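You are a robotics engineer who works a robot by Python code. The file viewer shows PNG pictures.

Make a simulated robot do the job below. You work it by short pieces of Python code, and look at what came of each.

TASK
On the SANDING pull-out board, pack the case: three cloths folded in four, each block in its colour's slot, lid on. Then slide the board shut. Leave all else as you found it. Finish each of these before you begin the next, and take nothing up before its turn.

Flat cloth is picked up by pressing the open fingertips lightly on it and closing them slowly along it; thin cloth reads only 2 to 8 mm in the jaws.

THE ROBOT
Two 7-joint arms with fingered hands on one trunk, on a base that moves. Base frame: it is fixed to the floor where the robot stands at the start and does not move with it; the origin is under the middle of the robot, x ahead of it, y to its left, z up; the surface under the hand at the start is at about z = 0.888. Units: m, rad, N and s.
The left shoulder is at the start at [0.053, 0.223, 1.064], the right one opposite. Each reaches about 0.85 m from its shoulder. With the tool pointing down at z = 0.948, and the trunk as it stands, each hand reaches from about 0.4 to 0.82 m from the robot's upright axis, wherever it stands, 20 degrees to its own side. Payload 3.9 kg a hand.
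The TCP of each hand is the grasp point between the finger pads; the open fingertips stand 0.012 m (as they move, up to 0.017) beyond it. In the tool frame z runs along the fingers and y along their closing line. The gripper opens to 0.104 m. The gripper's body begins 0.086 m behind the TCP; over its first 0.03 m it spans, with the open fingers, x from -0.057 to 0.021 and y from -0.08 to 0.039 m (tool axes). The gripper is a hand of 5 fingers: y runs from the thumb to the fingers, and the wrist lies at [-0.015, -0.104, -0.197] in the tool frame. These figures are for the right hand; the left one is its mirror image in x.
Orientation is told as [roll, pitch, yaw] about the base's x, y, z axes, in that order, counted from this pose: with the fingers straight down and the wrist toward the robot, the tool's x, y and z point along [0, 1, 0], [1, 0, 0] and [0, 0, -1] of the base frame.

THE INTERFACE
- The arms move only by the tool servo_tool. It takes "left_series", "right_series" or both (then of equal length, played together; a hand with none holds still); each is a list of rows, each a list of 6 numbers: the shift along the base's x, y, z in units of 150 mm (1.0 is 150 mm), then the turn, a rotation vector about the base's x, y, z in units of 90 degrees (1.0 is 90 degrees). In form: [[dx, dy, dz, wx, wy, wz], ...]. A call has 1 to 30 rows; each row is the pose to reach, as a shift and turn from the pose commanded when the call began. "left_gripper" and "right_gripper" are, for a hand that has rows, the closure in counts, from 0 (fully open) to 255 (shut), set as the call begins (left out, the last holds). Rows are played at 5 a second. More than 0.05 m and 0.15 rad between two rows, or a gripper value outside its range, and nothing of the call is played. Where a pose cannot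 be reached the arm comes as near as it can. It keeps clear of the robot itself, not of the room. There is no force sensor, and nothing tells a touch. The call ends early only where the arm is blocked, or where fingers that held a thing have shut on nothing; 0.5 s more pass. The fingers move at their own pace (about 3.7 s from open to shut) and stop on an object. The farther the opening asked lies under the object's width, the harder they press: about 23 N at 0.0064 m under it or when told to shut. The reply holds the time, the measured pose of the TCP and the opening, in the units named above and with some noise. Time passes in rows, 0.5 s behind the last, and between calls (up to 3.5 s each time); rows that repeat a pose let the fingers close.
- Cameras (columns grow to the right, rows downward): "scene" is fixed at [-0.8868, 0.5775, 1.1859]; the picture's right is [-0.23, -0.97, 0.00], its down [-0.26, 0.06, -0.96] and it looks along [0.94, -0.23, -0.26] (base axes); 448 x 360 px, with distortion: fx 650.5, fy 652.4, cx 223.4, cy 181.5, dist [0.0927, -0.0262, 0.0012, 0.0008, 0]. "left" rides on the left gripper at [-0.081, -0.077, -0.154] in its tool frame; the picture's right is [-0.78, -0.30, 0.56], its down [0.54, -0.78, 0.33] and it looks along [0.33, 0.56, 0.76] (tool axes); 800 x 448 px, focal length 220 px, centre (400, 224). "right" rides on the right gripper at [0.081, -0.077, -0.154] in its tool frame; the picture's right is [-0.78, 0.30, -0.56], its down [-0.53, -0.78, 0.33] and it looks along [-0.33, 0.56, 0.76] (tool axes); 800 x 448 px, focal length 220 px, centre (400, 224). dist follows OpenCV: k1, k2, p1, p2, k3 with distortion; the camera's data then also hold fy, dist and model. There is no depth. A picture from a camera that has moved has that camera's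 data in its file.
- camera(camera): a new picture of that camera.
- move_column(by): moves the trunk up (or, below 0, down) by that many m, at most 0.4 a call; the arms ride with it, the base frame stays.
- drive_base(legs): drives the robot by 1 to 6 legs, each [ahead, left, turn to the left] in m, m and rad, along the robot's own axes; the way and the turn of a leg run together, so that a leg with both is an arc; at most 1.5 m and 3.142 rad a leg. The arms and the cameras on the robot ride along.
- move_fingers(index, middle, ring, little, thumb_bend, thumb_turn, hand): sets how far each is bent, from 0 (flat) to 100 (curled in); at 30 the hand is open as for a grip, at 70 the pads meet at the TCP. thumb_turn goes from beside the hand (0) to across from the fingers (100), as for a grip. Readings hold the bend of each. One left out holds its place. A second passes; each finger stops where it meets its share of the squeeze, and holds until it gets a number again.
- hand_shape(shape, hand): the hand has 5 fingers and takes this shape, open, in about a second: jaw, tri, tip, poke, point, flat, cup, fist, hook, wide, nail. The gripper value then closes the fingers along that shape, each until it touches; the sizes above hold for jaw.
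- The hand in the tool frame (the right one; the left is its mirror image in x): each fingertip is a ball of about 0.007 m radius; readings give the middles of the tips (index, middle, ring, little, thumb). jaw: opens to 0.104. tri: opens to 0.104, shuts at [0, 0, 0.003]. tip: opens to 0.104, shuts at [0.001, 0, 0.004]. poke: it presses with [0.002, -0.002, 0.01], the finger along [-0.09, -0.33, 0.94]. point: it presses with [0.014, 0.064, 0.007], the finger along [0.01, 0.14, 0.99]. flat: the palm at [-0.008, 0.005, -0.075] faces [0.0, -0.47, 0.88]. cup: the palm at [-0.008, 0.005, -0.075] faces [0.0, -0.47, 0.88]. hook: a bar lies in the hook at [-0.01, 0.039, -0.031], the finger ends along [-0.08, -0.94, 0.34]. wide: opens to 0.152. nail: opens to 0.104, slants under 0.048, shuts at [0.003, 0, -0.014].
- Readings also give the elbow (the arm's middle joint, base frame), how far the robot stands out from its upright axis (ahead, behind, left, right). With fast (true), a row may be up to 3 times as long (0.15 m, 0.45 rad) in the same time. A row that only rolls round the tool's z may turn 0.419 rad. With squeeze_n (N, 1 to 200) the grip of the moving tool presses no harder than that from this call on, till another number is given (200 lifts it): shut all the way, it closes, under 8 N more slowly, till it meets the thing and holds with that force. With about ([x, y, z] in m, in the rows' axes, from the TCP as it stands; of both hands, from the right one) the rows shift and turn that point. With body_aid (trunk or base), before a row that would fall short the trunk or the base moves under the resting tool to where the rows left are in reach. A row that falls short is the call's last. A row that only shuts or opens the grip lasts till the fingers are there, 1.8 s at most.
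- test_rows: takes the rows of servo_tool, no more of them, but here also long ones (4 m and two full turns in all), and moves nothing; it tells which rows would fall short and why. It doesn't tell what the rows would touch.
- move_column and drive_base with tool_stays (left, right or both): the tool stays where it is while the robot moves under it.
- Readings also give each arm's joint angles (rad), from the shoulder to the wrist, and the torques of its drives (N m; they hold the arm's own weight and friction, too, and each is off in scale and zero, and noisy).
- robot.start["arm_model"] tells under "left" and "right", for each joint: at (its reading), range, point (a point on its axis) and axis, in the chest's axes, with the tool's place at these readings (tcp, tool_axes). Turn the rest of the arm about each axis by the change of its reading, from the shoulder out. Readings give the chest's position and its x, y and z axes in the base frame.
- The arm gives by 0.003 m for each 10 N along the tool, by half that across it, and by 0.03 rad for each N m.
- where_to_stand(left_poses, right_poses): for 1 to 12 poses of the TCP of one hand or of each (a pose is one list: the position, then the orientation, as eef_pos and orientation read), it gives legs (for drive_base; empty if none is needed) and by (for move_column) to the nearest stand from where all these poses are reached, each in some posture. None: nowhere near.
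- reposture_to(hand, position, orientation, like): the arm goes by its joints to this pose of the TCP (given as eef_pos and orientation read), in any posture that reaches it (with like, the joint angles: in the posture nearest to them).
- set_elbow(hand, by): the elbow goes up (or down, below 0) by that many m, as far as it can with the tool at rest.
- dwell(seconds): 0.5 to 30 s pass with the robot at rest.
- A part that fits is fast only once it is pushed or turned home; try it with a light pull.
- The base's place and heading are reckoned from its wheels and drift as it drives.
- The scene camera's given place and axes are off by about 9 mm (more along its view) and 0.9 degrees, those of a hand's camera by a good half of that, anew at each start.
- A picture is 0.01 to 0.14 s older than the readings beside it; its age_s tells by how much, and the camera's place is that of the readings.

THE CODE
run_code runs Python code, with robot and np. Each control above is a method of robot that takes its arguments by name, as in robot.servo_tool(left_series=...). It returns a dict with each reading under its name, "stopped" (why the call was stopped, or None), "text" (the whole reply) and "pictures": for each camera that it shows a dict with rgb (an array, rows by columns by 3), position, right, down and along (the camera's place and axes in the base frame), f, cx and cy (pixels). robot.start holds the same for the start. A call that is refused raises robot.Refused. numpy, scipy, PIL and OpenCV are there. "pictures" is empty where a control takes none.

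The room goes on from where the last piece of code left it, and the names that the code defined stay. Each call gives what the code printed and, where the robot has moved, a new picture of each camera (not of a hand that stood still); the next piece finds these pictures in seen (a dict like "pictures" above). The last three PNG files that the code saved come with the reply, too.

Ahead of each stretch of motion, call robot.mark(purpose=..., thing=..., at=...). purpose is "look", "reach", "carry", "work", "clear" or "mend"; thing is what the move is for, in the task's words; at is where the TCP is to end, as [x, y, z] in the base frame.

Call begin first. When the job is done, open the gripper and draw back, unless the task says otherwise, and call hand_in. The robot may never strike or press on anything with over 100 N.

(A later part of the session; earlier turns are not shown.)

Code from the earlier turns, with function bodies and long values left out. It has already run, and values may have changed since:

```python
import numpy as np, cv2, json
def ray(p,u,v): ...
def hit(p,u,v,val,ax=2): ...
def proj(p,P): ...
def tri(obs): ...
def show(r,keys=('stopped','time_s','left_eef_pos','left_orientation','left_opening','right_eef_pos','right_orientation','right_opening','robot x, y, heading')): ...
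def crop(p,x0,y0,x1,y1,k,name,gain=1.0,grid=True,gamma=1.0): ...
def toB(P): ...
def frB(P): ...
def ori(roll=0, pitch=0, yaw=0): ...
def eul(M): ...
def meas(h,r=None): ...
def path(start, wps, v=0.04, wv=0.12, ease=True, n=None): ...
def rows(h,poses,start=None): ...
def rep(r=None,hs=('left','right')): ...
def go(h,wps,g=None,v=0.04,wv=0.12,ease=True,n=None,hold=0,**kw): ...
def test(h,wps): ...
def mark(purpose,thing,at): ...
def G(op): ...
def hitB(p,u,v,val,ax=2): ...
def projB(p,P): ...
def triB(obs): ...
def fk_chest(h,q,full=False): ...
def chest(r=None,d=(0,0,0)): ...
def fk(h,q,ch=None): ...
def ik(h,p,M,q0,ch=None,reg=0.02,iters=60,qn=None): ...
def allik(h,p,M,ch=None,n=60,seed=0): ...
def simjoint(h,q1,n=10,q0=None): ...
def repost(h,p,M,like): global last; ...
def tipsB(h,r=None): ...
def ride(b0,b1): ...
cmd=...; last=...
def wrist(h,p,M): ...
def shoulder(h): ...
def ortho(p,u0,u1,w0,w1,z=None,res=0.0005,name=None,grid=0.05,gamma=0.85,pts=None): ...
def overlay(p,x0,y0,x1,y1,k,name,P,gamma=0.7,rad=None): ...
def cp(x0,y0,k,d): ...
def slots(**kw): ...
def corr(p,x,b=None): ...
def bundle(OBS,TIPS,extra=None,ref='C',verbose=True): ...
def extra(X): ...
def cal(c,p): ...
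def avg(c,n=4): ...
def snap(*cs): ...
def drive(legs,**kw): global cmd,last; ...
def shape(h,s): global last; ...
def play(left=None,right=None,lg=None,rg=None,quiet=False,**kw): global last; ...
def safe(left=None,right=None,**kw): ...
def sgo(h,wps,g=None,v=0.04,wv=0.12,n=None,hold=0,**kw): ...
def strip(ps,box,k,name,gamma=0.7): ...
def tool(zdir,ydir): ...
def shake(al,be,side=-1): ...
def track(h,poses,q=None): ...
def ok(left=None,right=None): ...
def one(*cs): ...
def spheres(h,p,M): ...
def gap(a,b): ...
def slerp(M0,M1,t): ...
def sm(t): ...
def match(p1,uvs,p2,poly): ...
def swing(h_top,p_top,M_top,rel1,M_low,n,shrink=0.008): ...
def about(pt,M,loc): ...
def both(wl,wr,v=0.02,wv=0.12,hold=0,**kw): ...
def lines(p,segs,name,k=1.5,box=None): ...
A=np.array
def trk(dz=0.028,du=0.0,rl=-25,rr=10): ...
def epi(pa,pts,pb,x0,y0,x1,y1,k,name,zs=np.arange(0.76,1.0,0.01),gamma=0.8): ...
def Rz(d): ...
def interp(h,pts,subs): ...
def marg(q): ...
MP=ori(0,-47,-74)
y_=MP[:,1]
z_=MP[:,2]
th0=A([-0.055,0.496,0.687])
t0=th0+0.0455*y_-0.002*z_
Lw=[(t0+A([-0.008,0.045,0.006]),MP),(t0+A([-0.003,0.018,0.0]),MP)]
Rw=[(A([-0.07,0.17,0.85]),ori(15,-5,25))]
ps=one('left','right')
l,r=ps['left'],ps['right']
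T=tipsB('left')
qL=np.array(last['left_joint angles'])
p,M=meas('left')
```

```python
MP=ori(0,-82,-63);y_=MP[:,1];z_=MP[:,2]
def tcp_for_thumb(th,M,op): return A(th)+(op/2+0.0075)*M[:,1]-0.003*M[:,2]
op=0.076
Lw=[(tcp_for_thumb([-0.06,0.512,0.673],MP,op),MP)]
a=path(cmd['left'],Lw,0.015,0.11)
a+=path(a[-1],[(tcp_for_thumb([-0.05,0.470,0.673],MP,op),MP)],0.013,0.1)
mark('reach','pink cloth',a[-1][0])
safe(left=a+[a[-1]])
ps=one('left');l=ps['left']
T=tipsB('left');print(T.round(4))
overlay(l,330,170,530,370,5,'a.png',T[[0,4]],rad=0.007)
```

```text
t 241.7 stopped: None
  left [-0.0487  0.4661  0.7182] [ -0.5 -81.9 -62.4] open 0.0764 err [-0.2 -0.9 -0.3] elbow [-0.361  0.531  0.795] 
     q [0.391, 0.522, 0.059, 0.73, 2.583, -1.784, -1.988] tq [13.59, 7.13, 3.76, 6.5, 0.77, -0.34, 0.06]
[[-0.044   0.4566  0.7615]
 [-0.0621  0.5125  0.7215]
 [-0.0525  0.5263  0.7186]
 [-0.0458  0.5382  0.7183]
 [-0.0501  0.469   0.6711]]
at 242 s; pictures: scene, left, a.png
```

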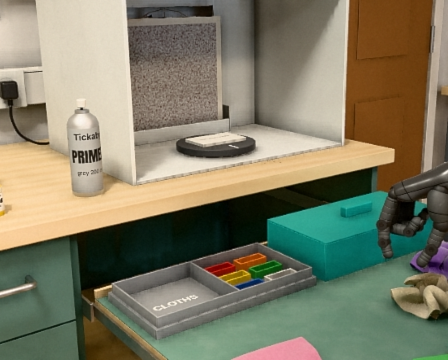

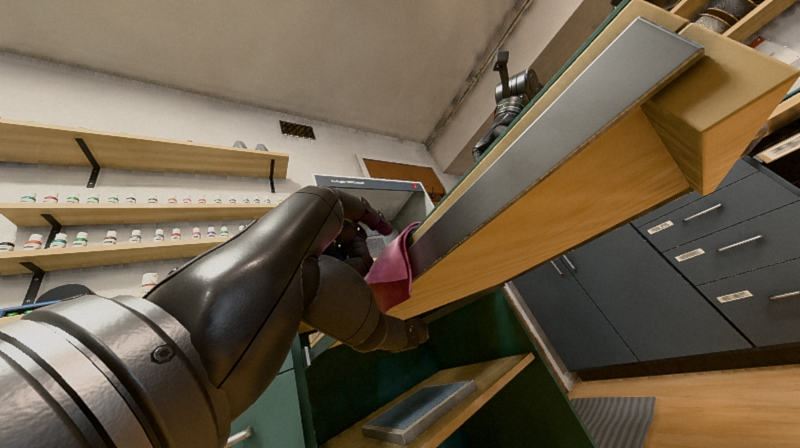

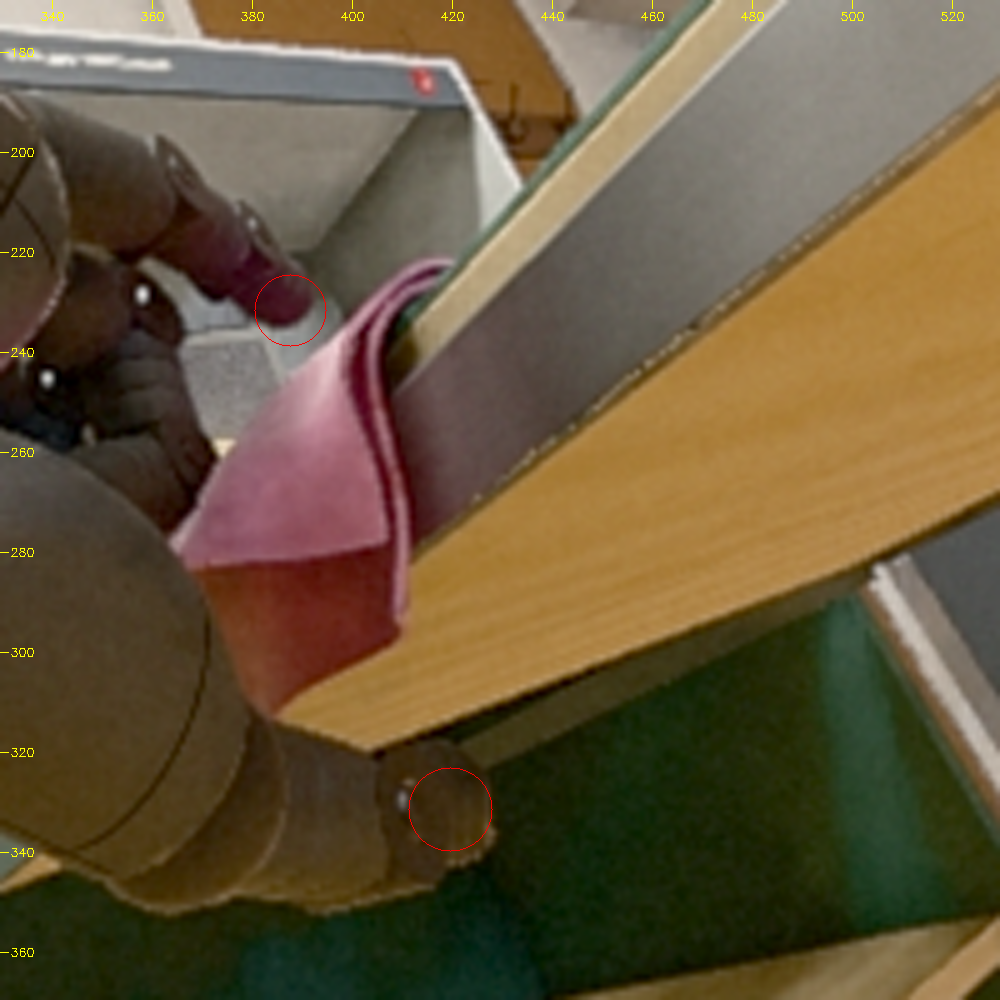

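```python
for uv in [(410,296),(398,303),(385,311),(407,278),(385,282)]:
    print(uv,[hitB(l,*uv,w,1).round(3) for w in (0.48,0.485,0.49,0.495,0.50)])
for uv in [(470,237),(470,196)]:
    print(uv,[hitB(l,*uv,w,1).round(3) for w in (0.472,0.477,0.482)])
```

```text
(410, 296) [array([-0.071,  0.48 ,  0.693]), array([-0.078,  0.485,  0.692]), array([-0.085,  0.49 ,  0.691]), array([-0.092,  0.495,  0.689]), array([-0.098,  0.5  ,  0.688])]
(398, 303) [array([-0.054,  0.48 ,  0.694]), array([-0.061,  0.485,  0.693]), array([-0.069,  0.49 ,  0.691]), array([-0.077,  0.495,  0.69 ]), array([-0.085,  0.5  ,  0.689])]
(385, 311) [array([-0.031,  0.48 ,  0.695]), array([-0.04 ,  0.485,  0.694]), array([-0.049,  0.49 ,  0.692]), array([-0.059,  0.495,  0.691]), array([-0.068,  0.5  ,  0.69 ])]
(407, 278) [array([-0.075,  0.48 ,  0.704]), array([-0.082,  0.485,  0.703]), array([-0.089,  0.49 ,  0.701]), array([-0.095,  0.495,  0.699]), array([-0.102,  0.5  ,  0.697])]
(385, 282) [array([-0.047,  0.48 ,  0.714]), array([-0.055,  0.485,  0.711]), array([-0.063,  0.49 ,  0.709]), array([-0.071,  0.495,  0.706]), array([-0.079,  0.5  ,  0.704])]
(470, 237) [array([-0.131,  0.472,  0.702]), array([-0.134,  0.477,  0.701]), array([-0.137,  0.482,  0.699])]
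(470, 196) [array([-0.144,  0.472,  0.72 ]), array([-0.147,  0.477,  0.717]), array([-0.149,  0.482,  0.715])]
at 242 s; pictures: none, as the robot has not moved
```

```python
arc=[(0.470,0.679),(0.471,0.685),(0.477,0.688),(0.484,0.692),(0.491,0.698),(0.497,0.706),(0.501,0.715)]
L=[(tcp_for_thumb([-0.05,w,z],MP,op),MP) for w,z in arc]
mark('work','pink cloth',[-0.05,0.485,0.75])
safe(left=L,quiet=True)
arc2=[(0.502,0.722,0.074),(0.501,0.728,0.069),(0.499,0.733,0.063),(0.497,0.737,0.058),(0.494,0.740,0.052),(0.491,0.742,0.046),(0.489,0.743,0.041),(0.488,0.744,0.036),(0.487,0.744,0.032),(0.487,0.744,0.03)]
L=[]
for i,(w,z,o) in enumerate(arc2):
    a=(i+1)/len(arc2);M=ori(0,-82+20*a,-63-9*a);L.append((tcp_for_thumb([-0.05-0.002*a,w,z],M,o),M))
safe(left=L,lg=G(0.03))
ps=one('left','right');l,r=ps['left'],ps['right']
T=tipsB('left');print(T.round(4))
overlay(l,330,190,490,350,6,'a.png',T[[0,4]],rad=0.007)
crop(r,170,80,350,240,6,'c.png')
```

```text
t 246.5 stopped: None
  left [-0.0499  0.4792  0.7647] [  0.3 -62.3 -72. ] open 0.0297 err [-0.3 -0.2 -0.6] elbow [-0.38   0.578  0.823] 
     q [0.346, 0.693, 0.082, 1.08, 2.384, -1.637, -1.705] tq [14.01, 8.79, 5.02, 5.88, 1.04, -0.16, -0.06]
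[[-0.0456  0.4658  0.7824]
 [-0.0548  0.5235  0.7838]
 [-0.0434  0.5361  0.7837]
 [-0.0348  0.5465  0.7861]
 [-0.0525  0.4877  0.7431]]
at 247 s; pictures: scene, left, a.png, c.png
```

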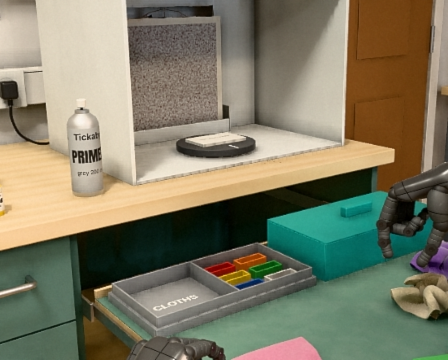

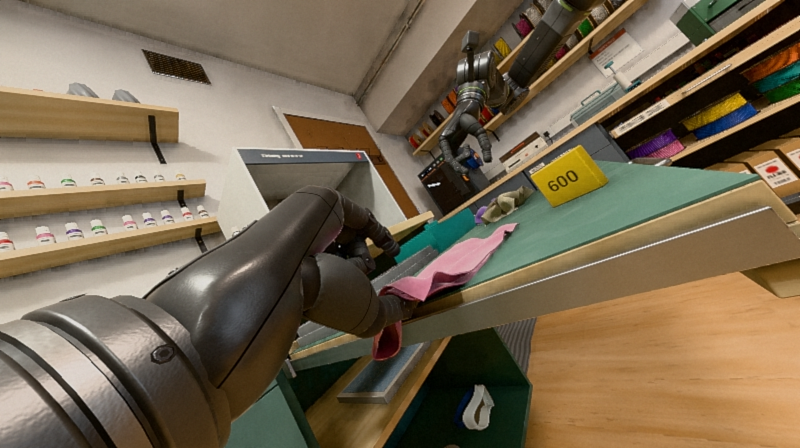

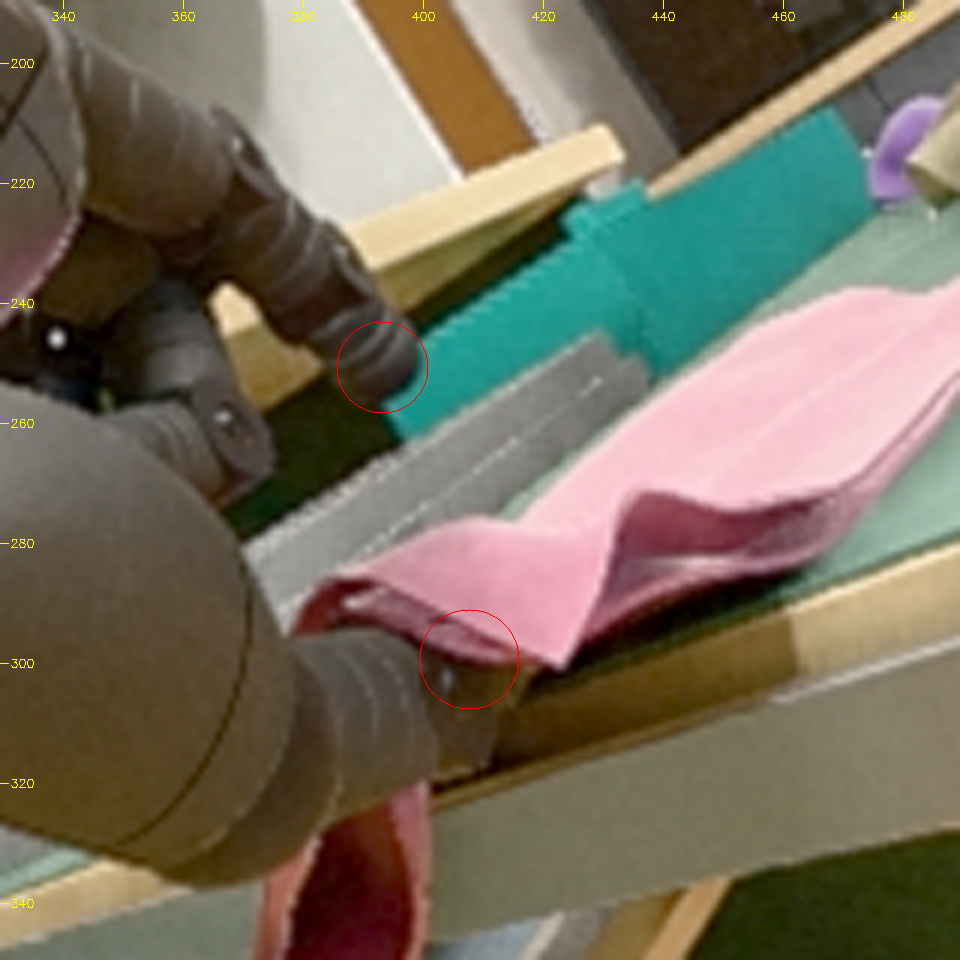

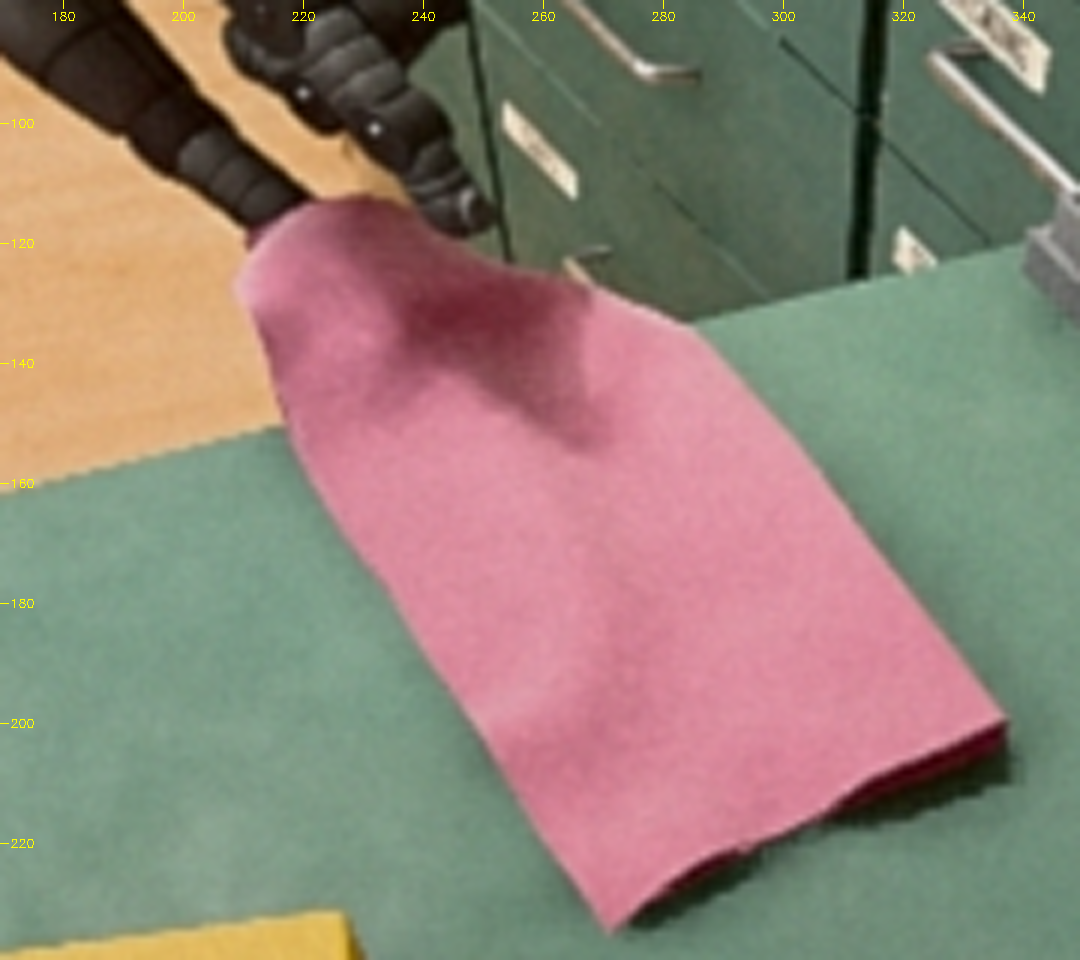

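```python
M=cmd['left'][1]
L=[(tcp_for_thumb([-0.052+0.006*i,0.486,0.745],M,0.03),M) for i in (1,2)]
safe(left=L,quiet=True)
L=[(tcp_for_thumb([-0.040,0.486,0.745],M,o),M) for o in (0.027,0.022,0.016,0.011,0.006,0.002,0.0,0.0)]
safe(left=L,lg=255,squeeze_n=15)
ps=one('left','right');l,r=ps['left'],ps['right']
T=tipsB('left');print(T.round(4),np.linalg.norm(T[0]-T[4]))
overlay(l,330,190,490,350,6,'a.png',T[[0,4]],rad=0.007)
crop(r,170,80,350,240,6,'c.png')
```

```text
t 249.4 stopped: None
  left [-0.0396  0.484   0.7526] [  0.3 -62.3 -72. ] open 0.0 err [ 0.1 -1.2 -0.4] elbow [-0.363  0.576  0.827] 
     q [0.414, 0.689, 0.026, 0.965, 2.384, -1.672, -1.756] tq [14.08, 9.39, 5.09, 6.22, 1.03, -0.12, 0.01]
[[-0.0403  0.4789  0.7548]
 [-0.0464  0.5318  0.7746]
 [-0.0335  0.5453  0.7742]
 [-0.0245  0.5539  0.7767]
 [-0.0398  0.4853  0.7417]] 0.014626346091898694
at 249 s; pictures: scene, left, a.png, c.png
```

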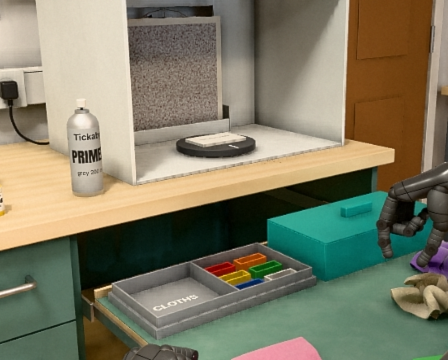

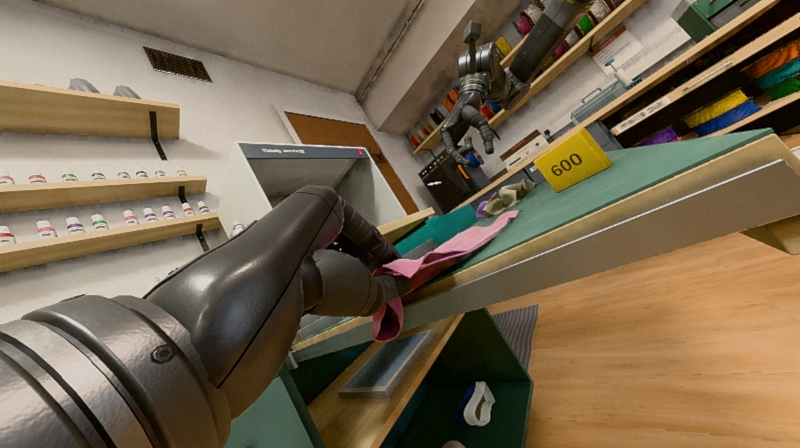

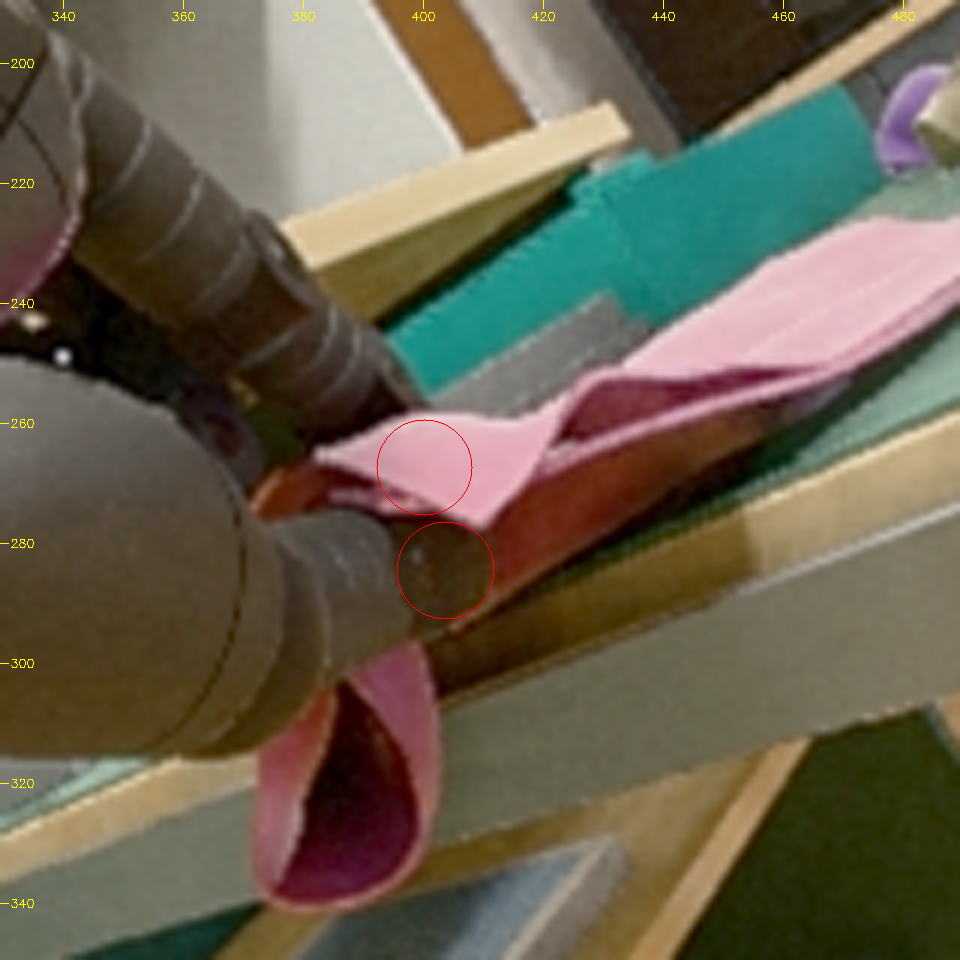

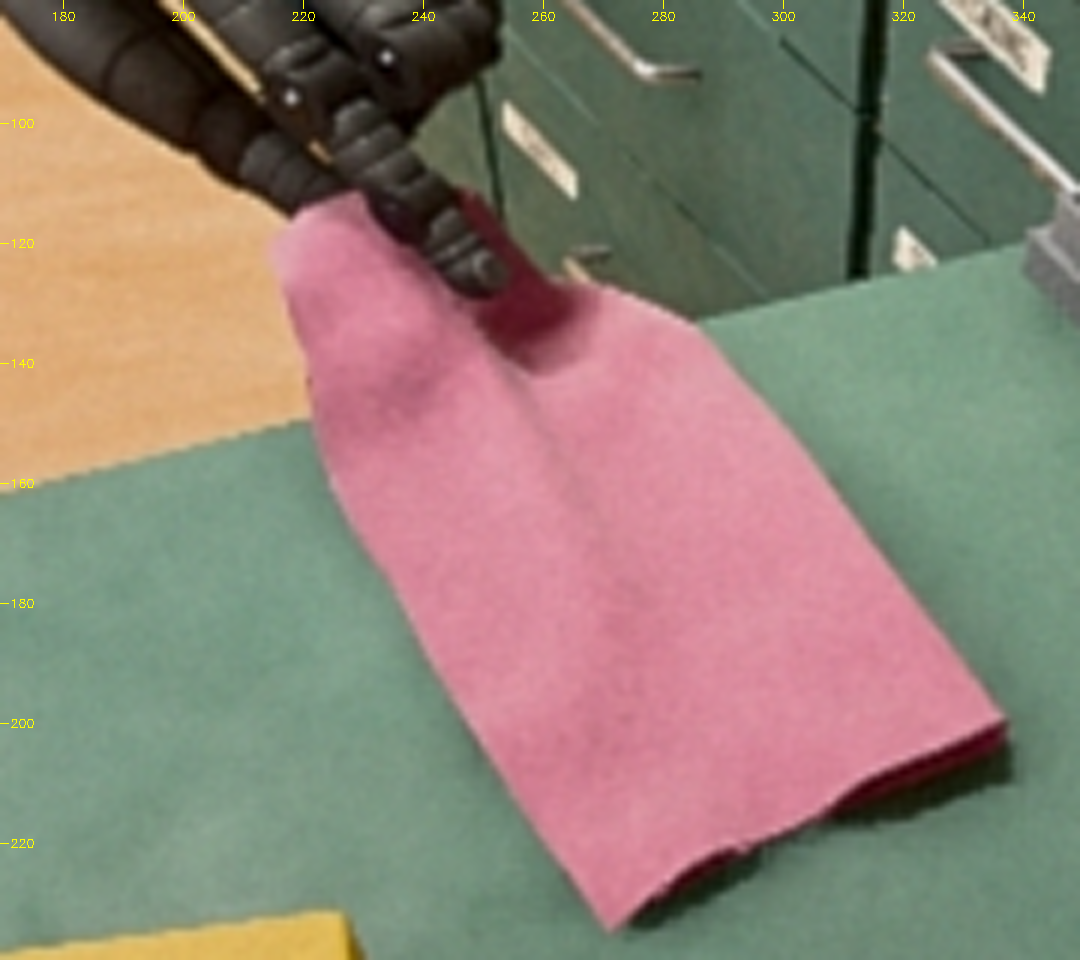

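```python
wp=[(A([-0.046,0.478,0.78]),ori(0,-50,-76)),(A([-0.054,0.452,0.812]),ori(0,-25,-82)),(A([-0.06,0.418,0.826]),ori(0,3,-88))]
mark('work','pink cloth',[-0.07,0.34,0.76])
sgo('left',wp,v=0.014,wv=0.11)
ps=one();l,r,s=ps['left'],ps['right'],ps['scene']
crop(l,300,130,560,390,4,'a.png')
crop(r,170,40,370,240,5,'c.png')
```

```text
t 252.2 stopped: None
  left [-0.0596  0.4178  0.8259] [  0.5   2.9 -87.8] open 0.0 err [ 0.4 -0.2 -0.1] elbow [-0.311  0.63   0.926] 
     q [0.836, 0.958, -0.475, 1.792, 1.66, -1.606, -0.937] tq [17.22, 5.72, 7.74, 3.28, 0.53, 0.27, 0.0]
at 252 s; pictures: scene, left, a.png, c.png
```

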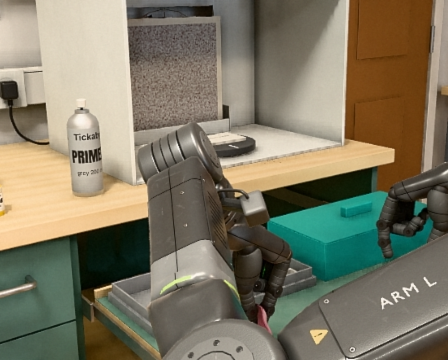

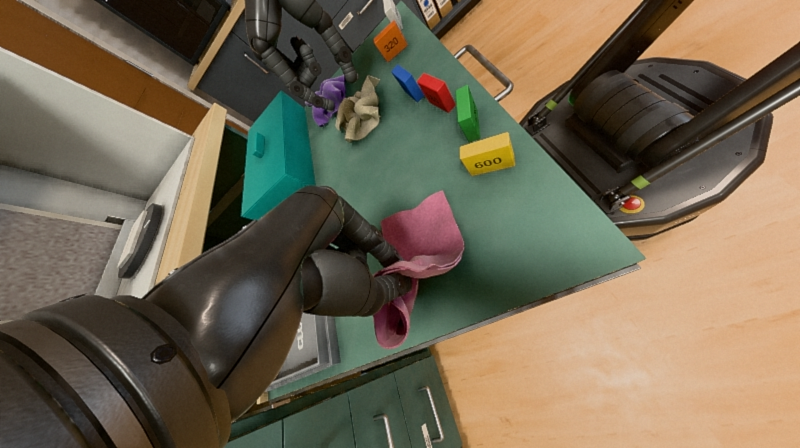

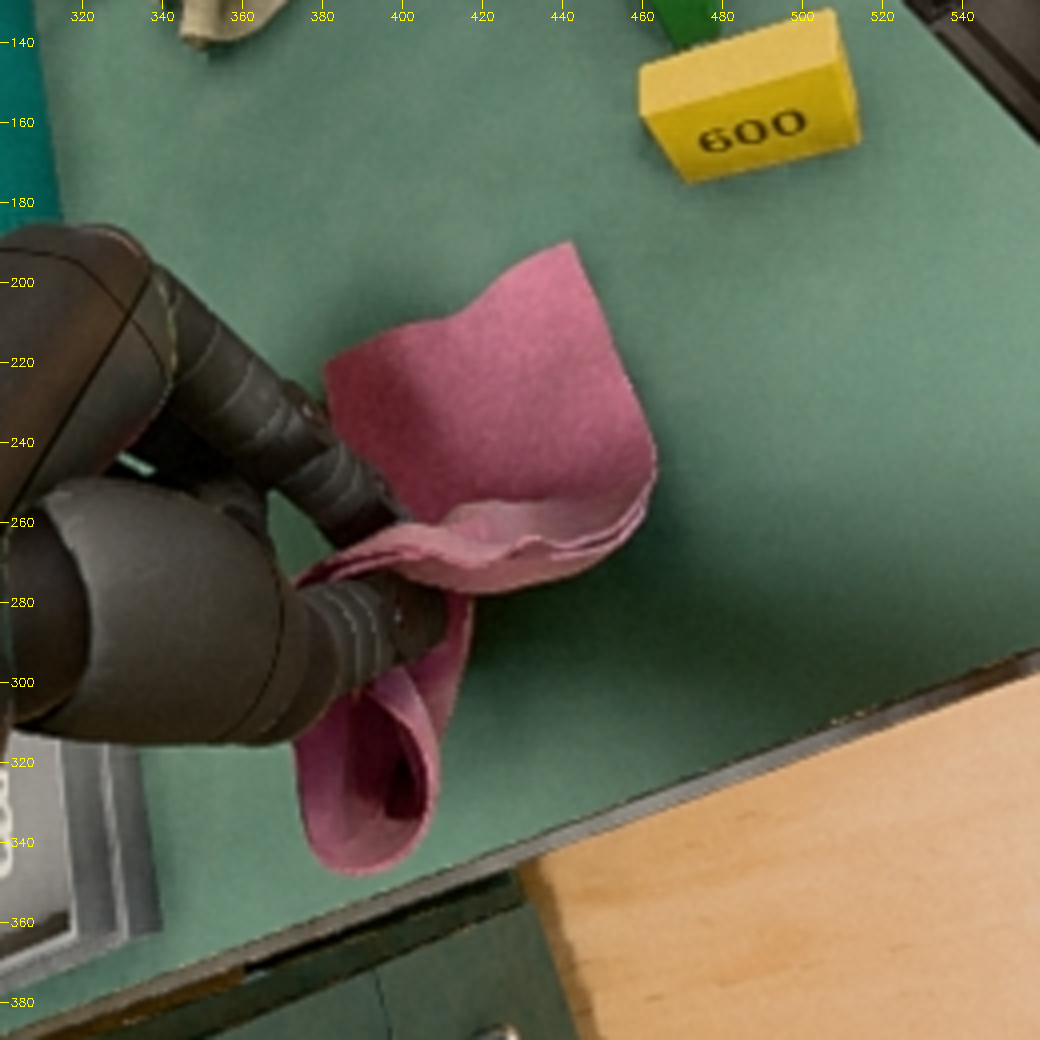

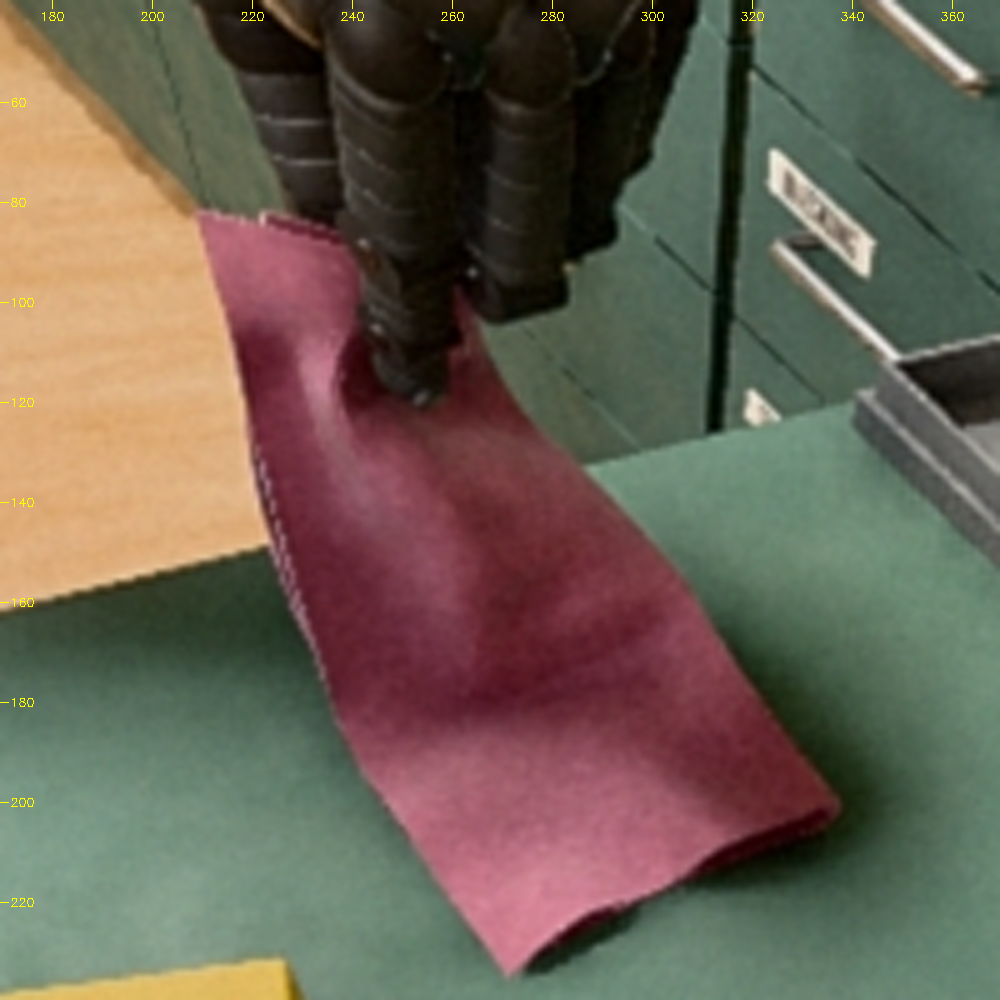

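```python
wp=[(A([-0.063,0.385,0.815]),ori(0,18,-122))]
print(ok(left=path(cmd['left'],wp+[(A([-0.07,0.34,0.765]),ori(0,32,-115))],0.012,0.1)))
sgo('left',wp,v=0.012,wv=0.11)
ps=one();l,r,s=ps['left'],ps['right'],ps['scene']
crop(l,300,130,560,390,4,'a.png')
crop(r,170,60,370,260,5,'c.png')
```

```text
OK
t 254.3 stopped: None
  left [-0.063   0.3844  0.8152] [   0.1   17.8 -121.9] open 0.0 err [ 0.  -0.6  0.2] elbow [-0.25   0.599  0.947] 
     q [1.121, 0.833, -0.846, 1.808, 1.569, -1.803, -1.255] tq [20.05, 3.27, 7.97, 2.27, 0.44, 0.08, -0.06]
at 254 s; pictures: scene, left, a.png, c.png
```

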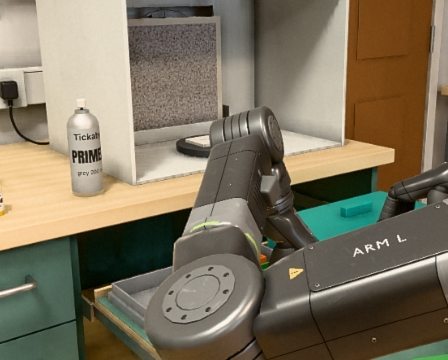

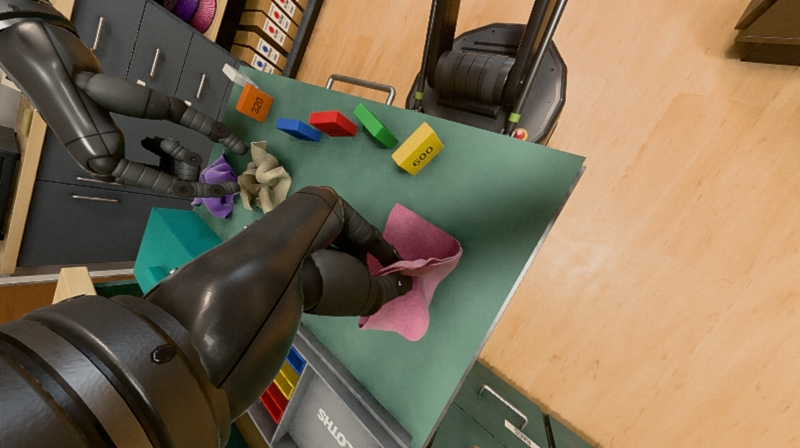

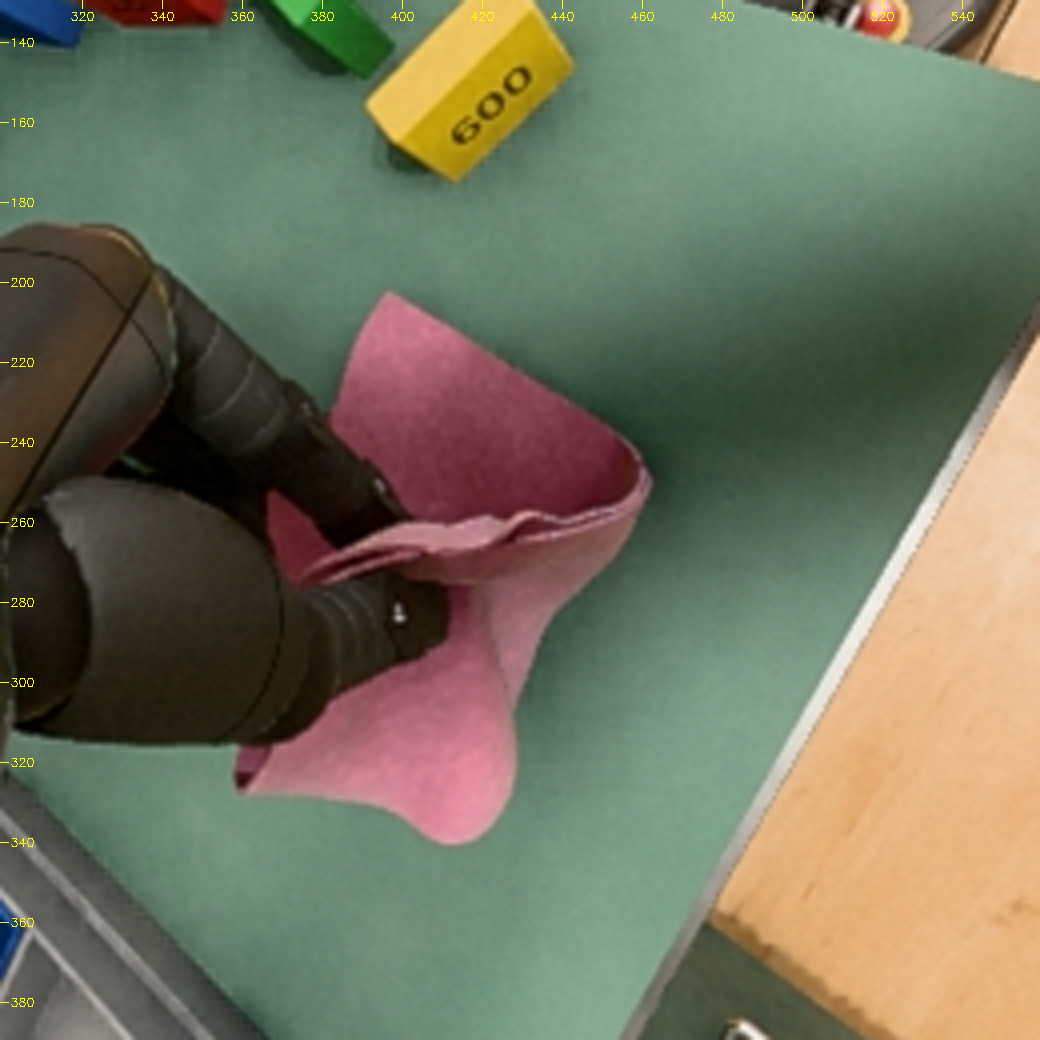

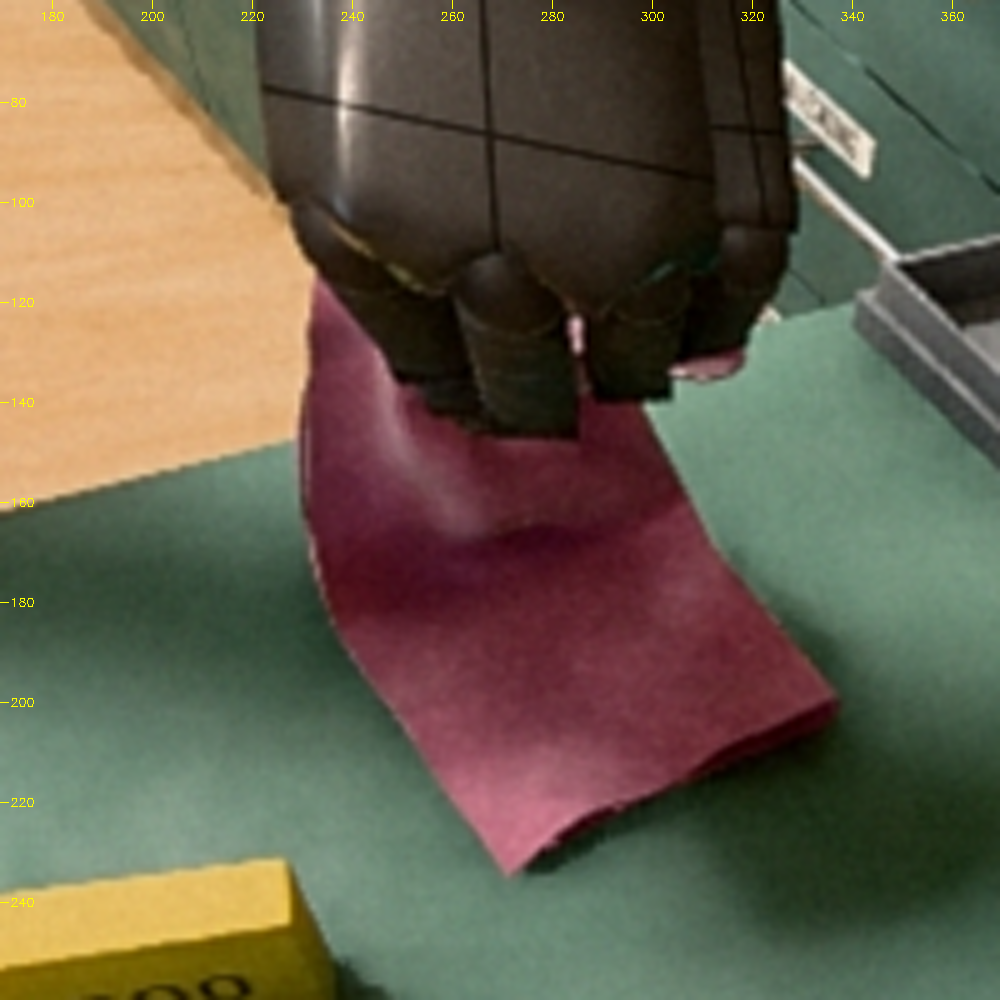

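```python
wp=[(A([-0.067,0.36,0.795]),ori(0,27,-120)),(A([-0.071,0.342,0.764]),ori(0,32,-110))]
sgo('left',wp,v=0.011,wv=0.11)
ps=one();l,r,s=ps['left'],ps['right'],ps['scene']
crop(l,300,170,520,390,5,'a.png')
crop(r,190,100,390,280,5,'c.png')
```

```text
t 256.3 stopped: None
  left [-0.0714  0.341   0.7637] [   0.4   31.9 -109.7] open 0.0 err [-0.4 -1.  -0.3] elbow [-0.233  0.565  0.919] 
     q [1.082, 0.7, -1.009, 1.92, 1.218, -1.766, -0.873] tq [20.87, 1.33, 7.56, 3.05, 0.16, 0.05, 0.03]
at 256 s; pictures: scene, left, a.png, c.png
```

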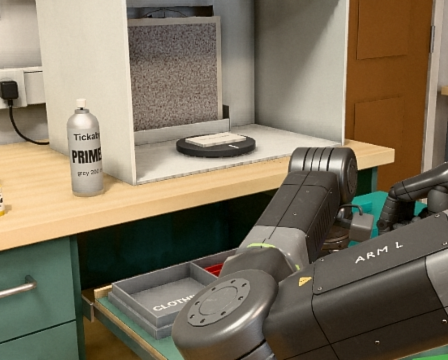

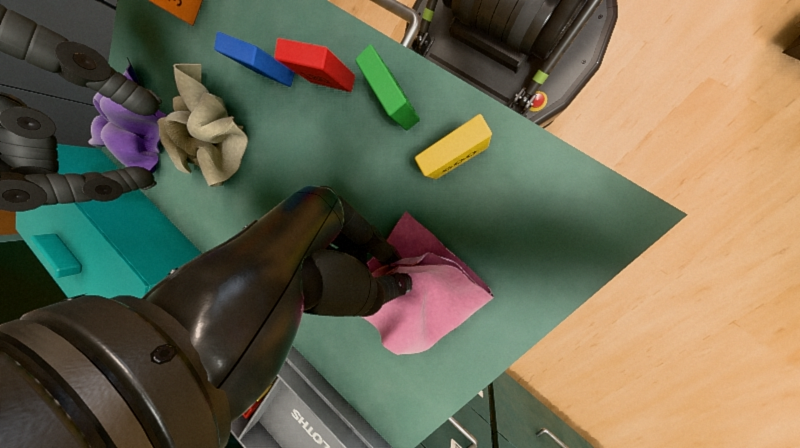

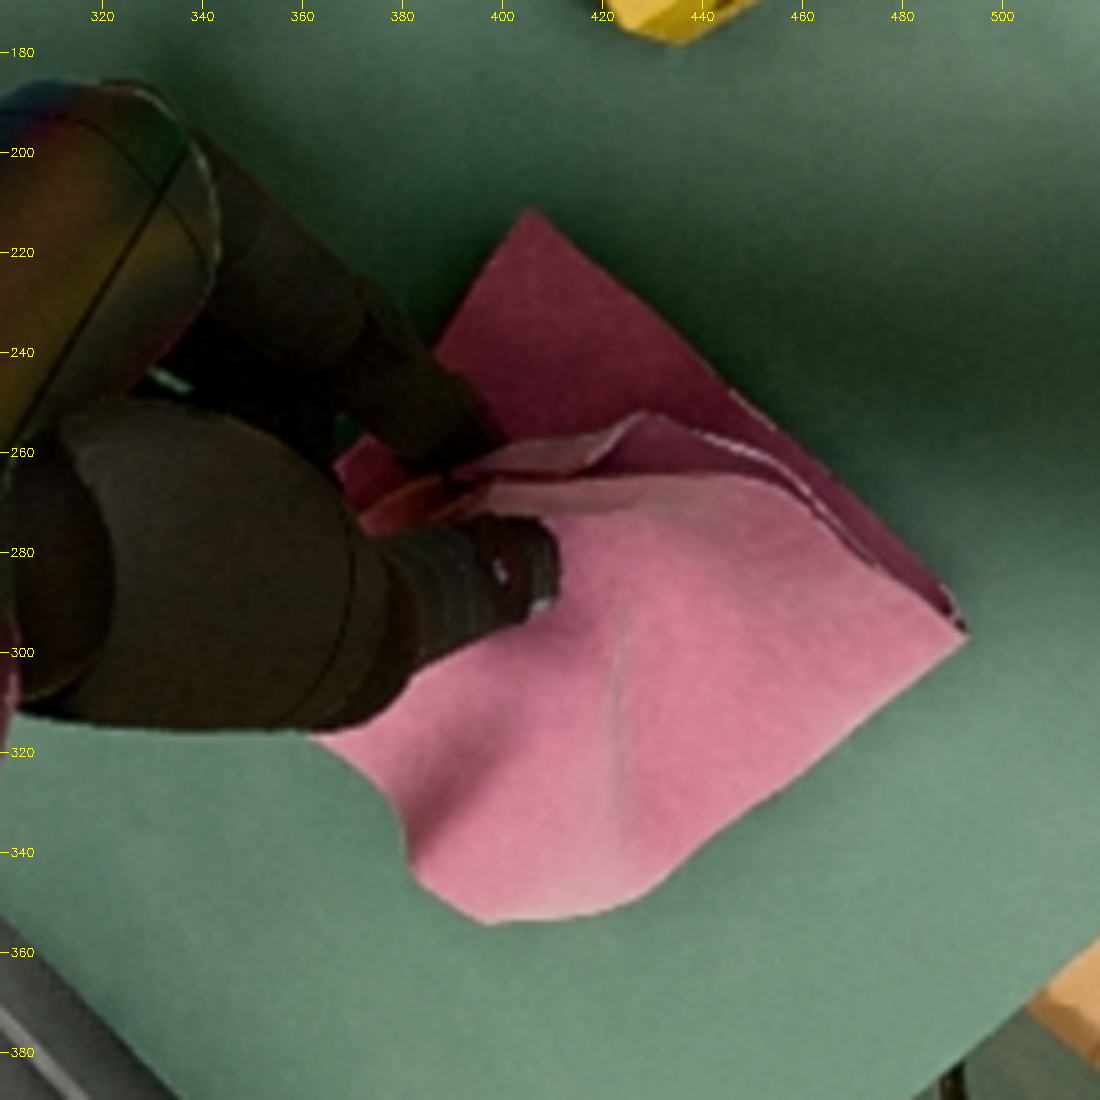

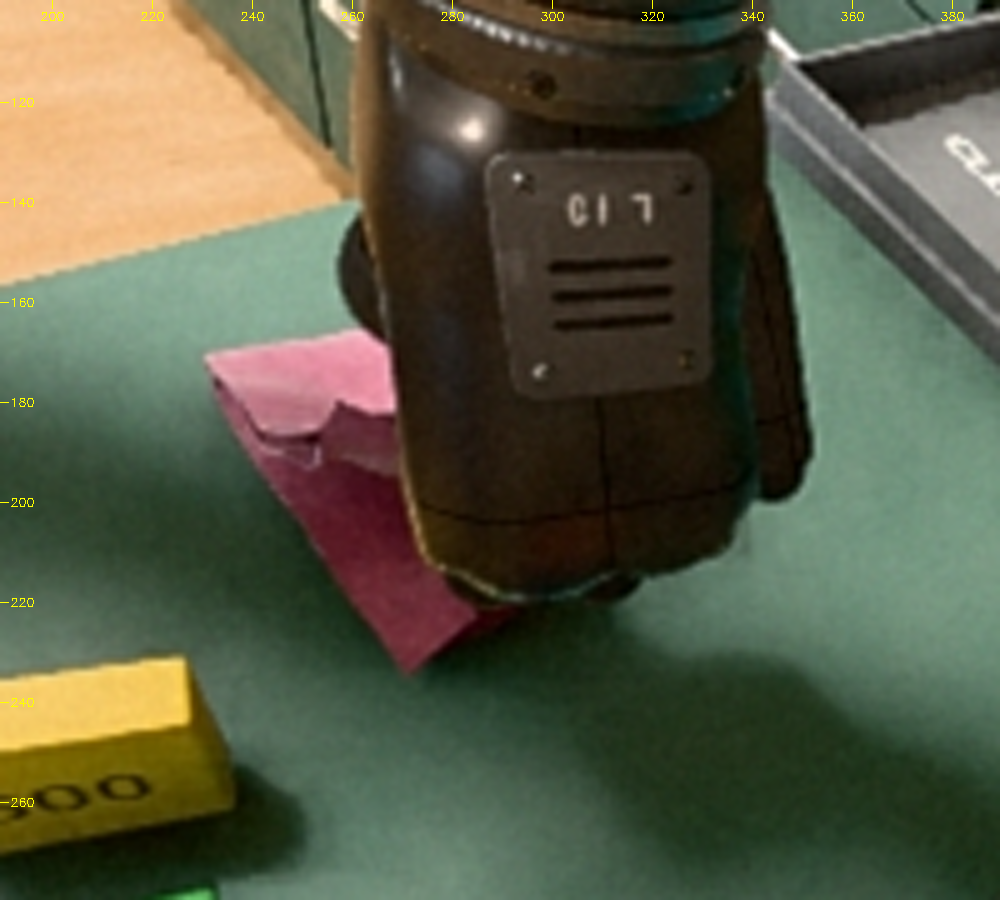

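```python
for k,a,b in [('crease',(493,297),(231,171)),('B',(406,211),(271,234)),('A',(428,252),(257,180))]:
    X,e=triB([(l,*a),(r,*b)]);print(k,X.round(4),e)
for uv in [(398,354),(425,350),(382,343),(362,316)]: print(uv,hitB(l,*uv,0.752,2).round(3))
ortho(l,-0.14,0.06,0.27,0.47,z=0.745,name='a.png',grid=0.05,res=0.0003)
```

```text
crease [-0.1003  0.4109  0.7495] [3.2 2.1]
B [-0.1103  0.3113  0.7375] [2.4 2. ]
A [-0.1037  0.3492  0.7906] [13.1  8.5]
(398, 354) [-0.003  0.385  0.752]
(425, 350) [-0.026  0.4    0.752]
(382, 343) [0.001 0.368 0.752]
(362, 316) [-0.007  0.337  0.752]
at 256 s; pictures: a.png
```

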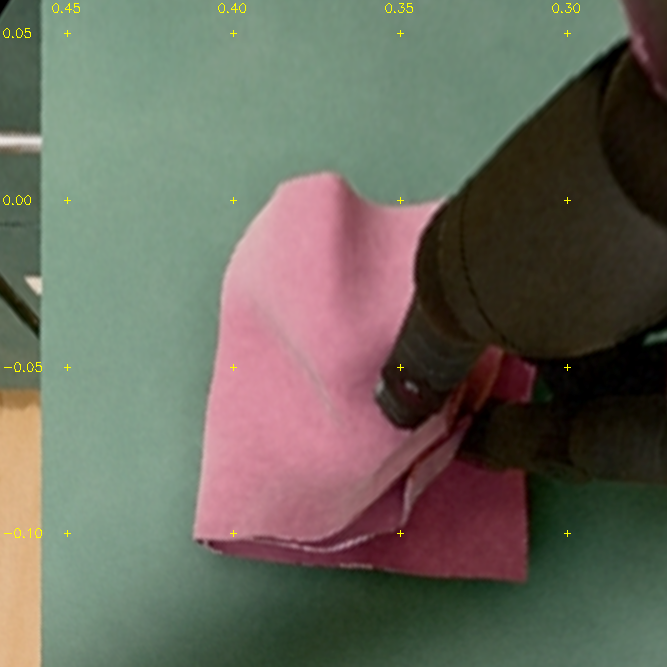

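```python
mark('clear','pink cloth',[-0.05,0.40,0.82])
p0,M0=cmd['left'];M1=ori(0,25,-97)
L=path(cmd['left'],[(A([-0.072,0.339,0.764]),M1)],n=2);L+=[L[-1]]*3
L+=path(L[-1],[(A([-0.072,0.295,0.766]),ori(0,20,-95)),(A([-0.068,0.29,0.80]),ori(0,12,-92)),(A([-0.055,0.39,0.825]),ori(0,-10,-88))],0.016,0.12)
safe(left=L[:2],quiet=True)
safe(left=L[2:],lg=G(0.026))
ps=snap('left','right');l,r=ps['left'],ps['right']
crop(l,340,170,540,370,5,'a.png')
crop(r,200,120,370,260,6,'c.png')
ortho(l,-0.14,0.06,0.27,0.47,z=0.745,name='b.png',grid=0.05,res=0.0003)
```

```text
t 261.4 stopped: None
  left [-0.0551  0.3894  0.8242] [  0.3 -10.1 -88. ] open 0.0273 err [-0.1 -0.6 -0.8] elbow [-0.32   0.63   0.918] 
     q [0.773, 0.958, -0.461, 1.74, 1.831, -1.463, -1.033] tq [17.8, 5.66, 7.52, 3.32, 0.65, 0.27, -0.01]
at 261 s; pictures: scene, left, a.png, c.png, b.png
```

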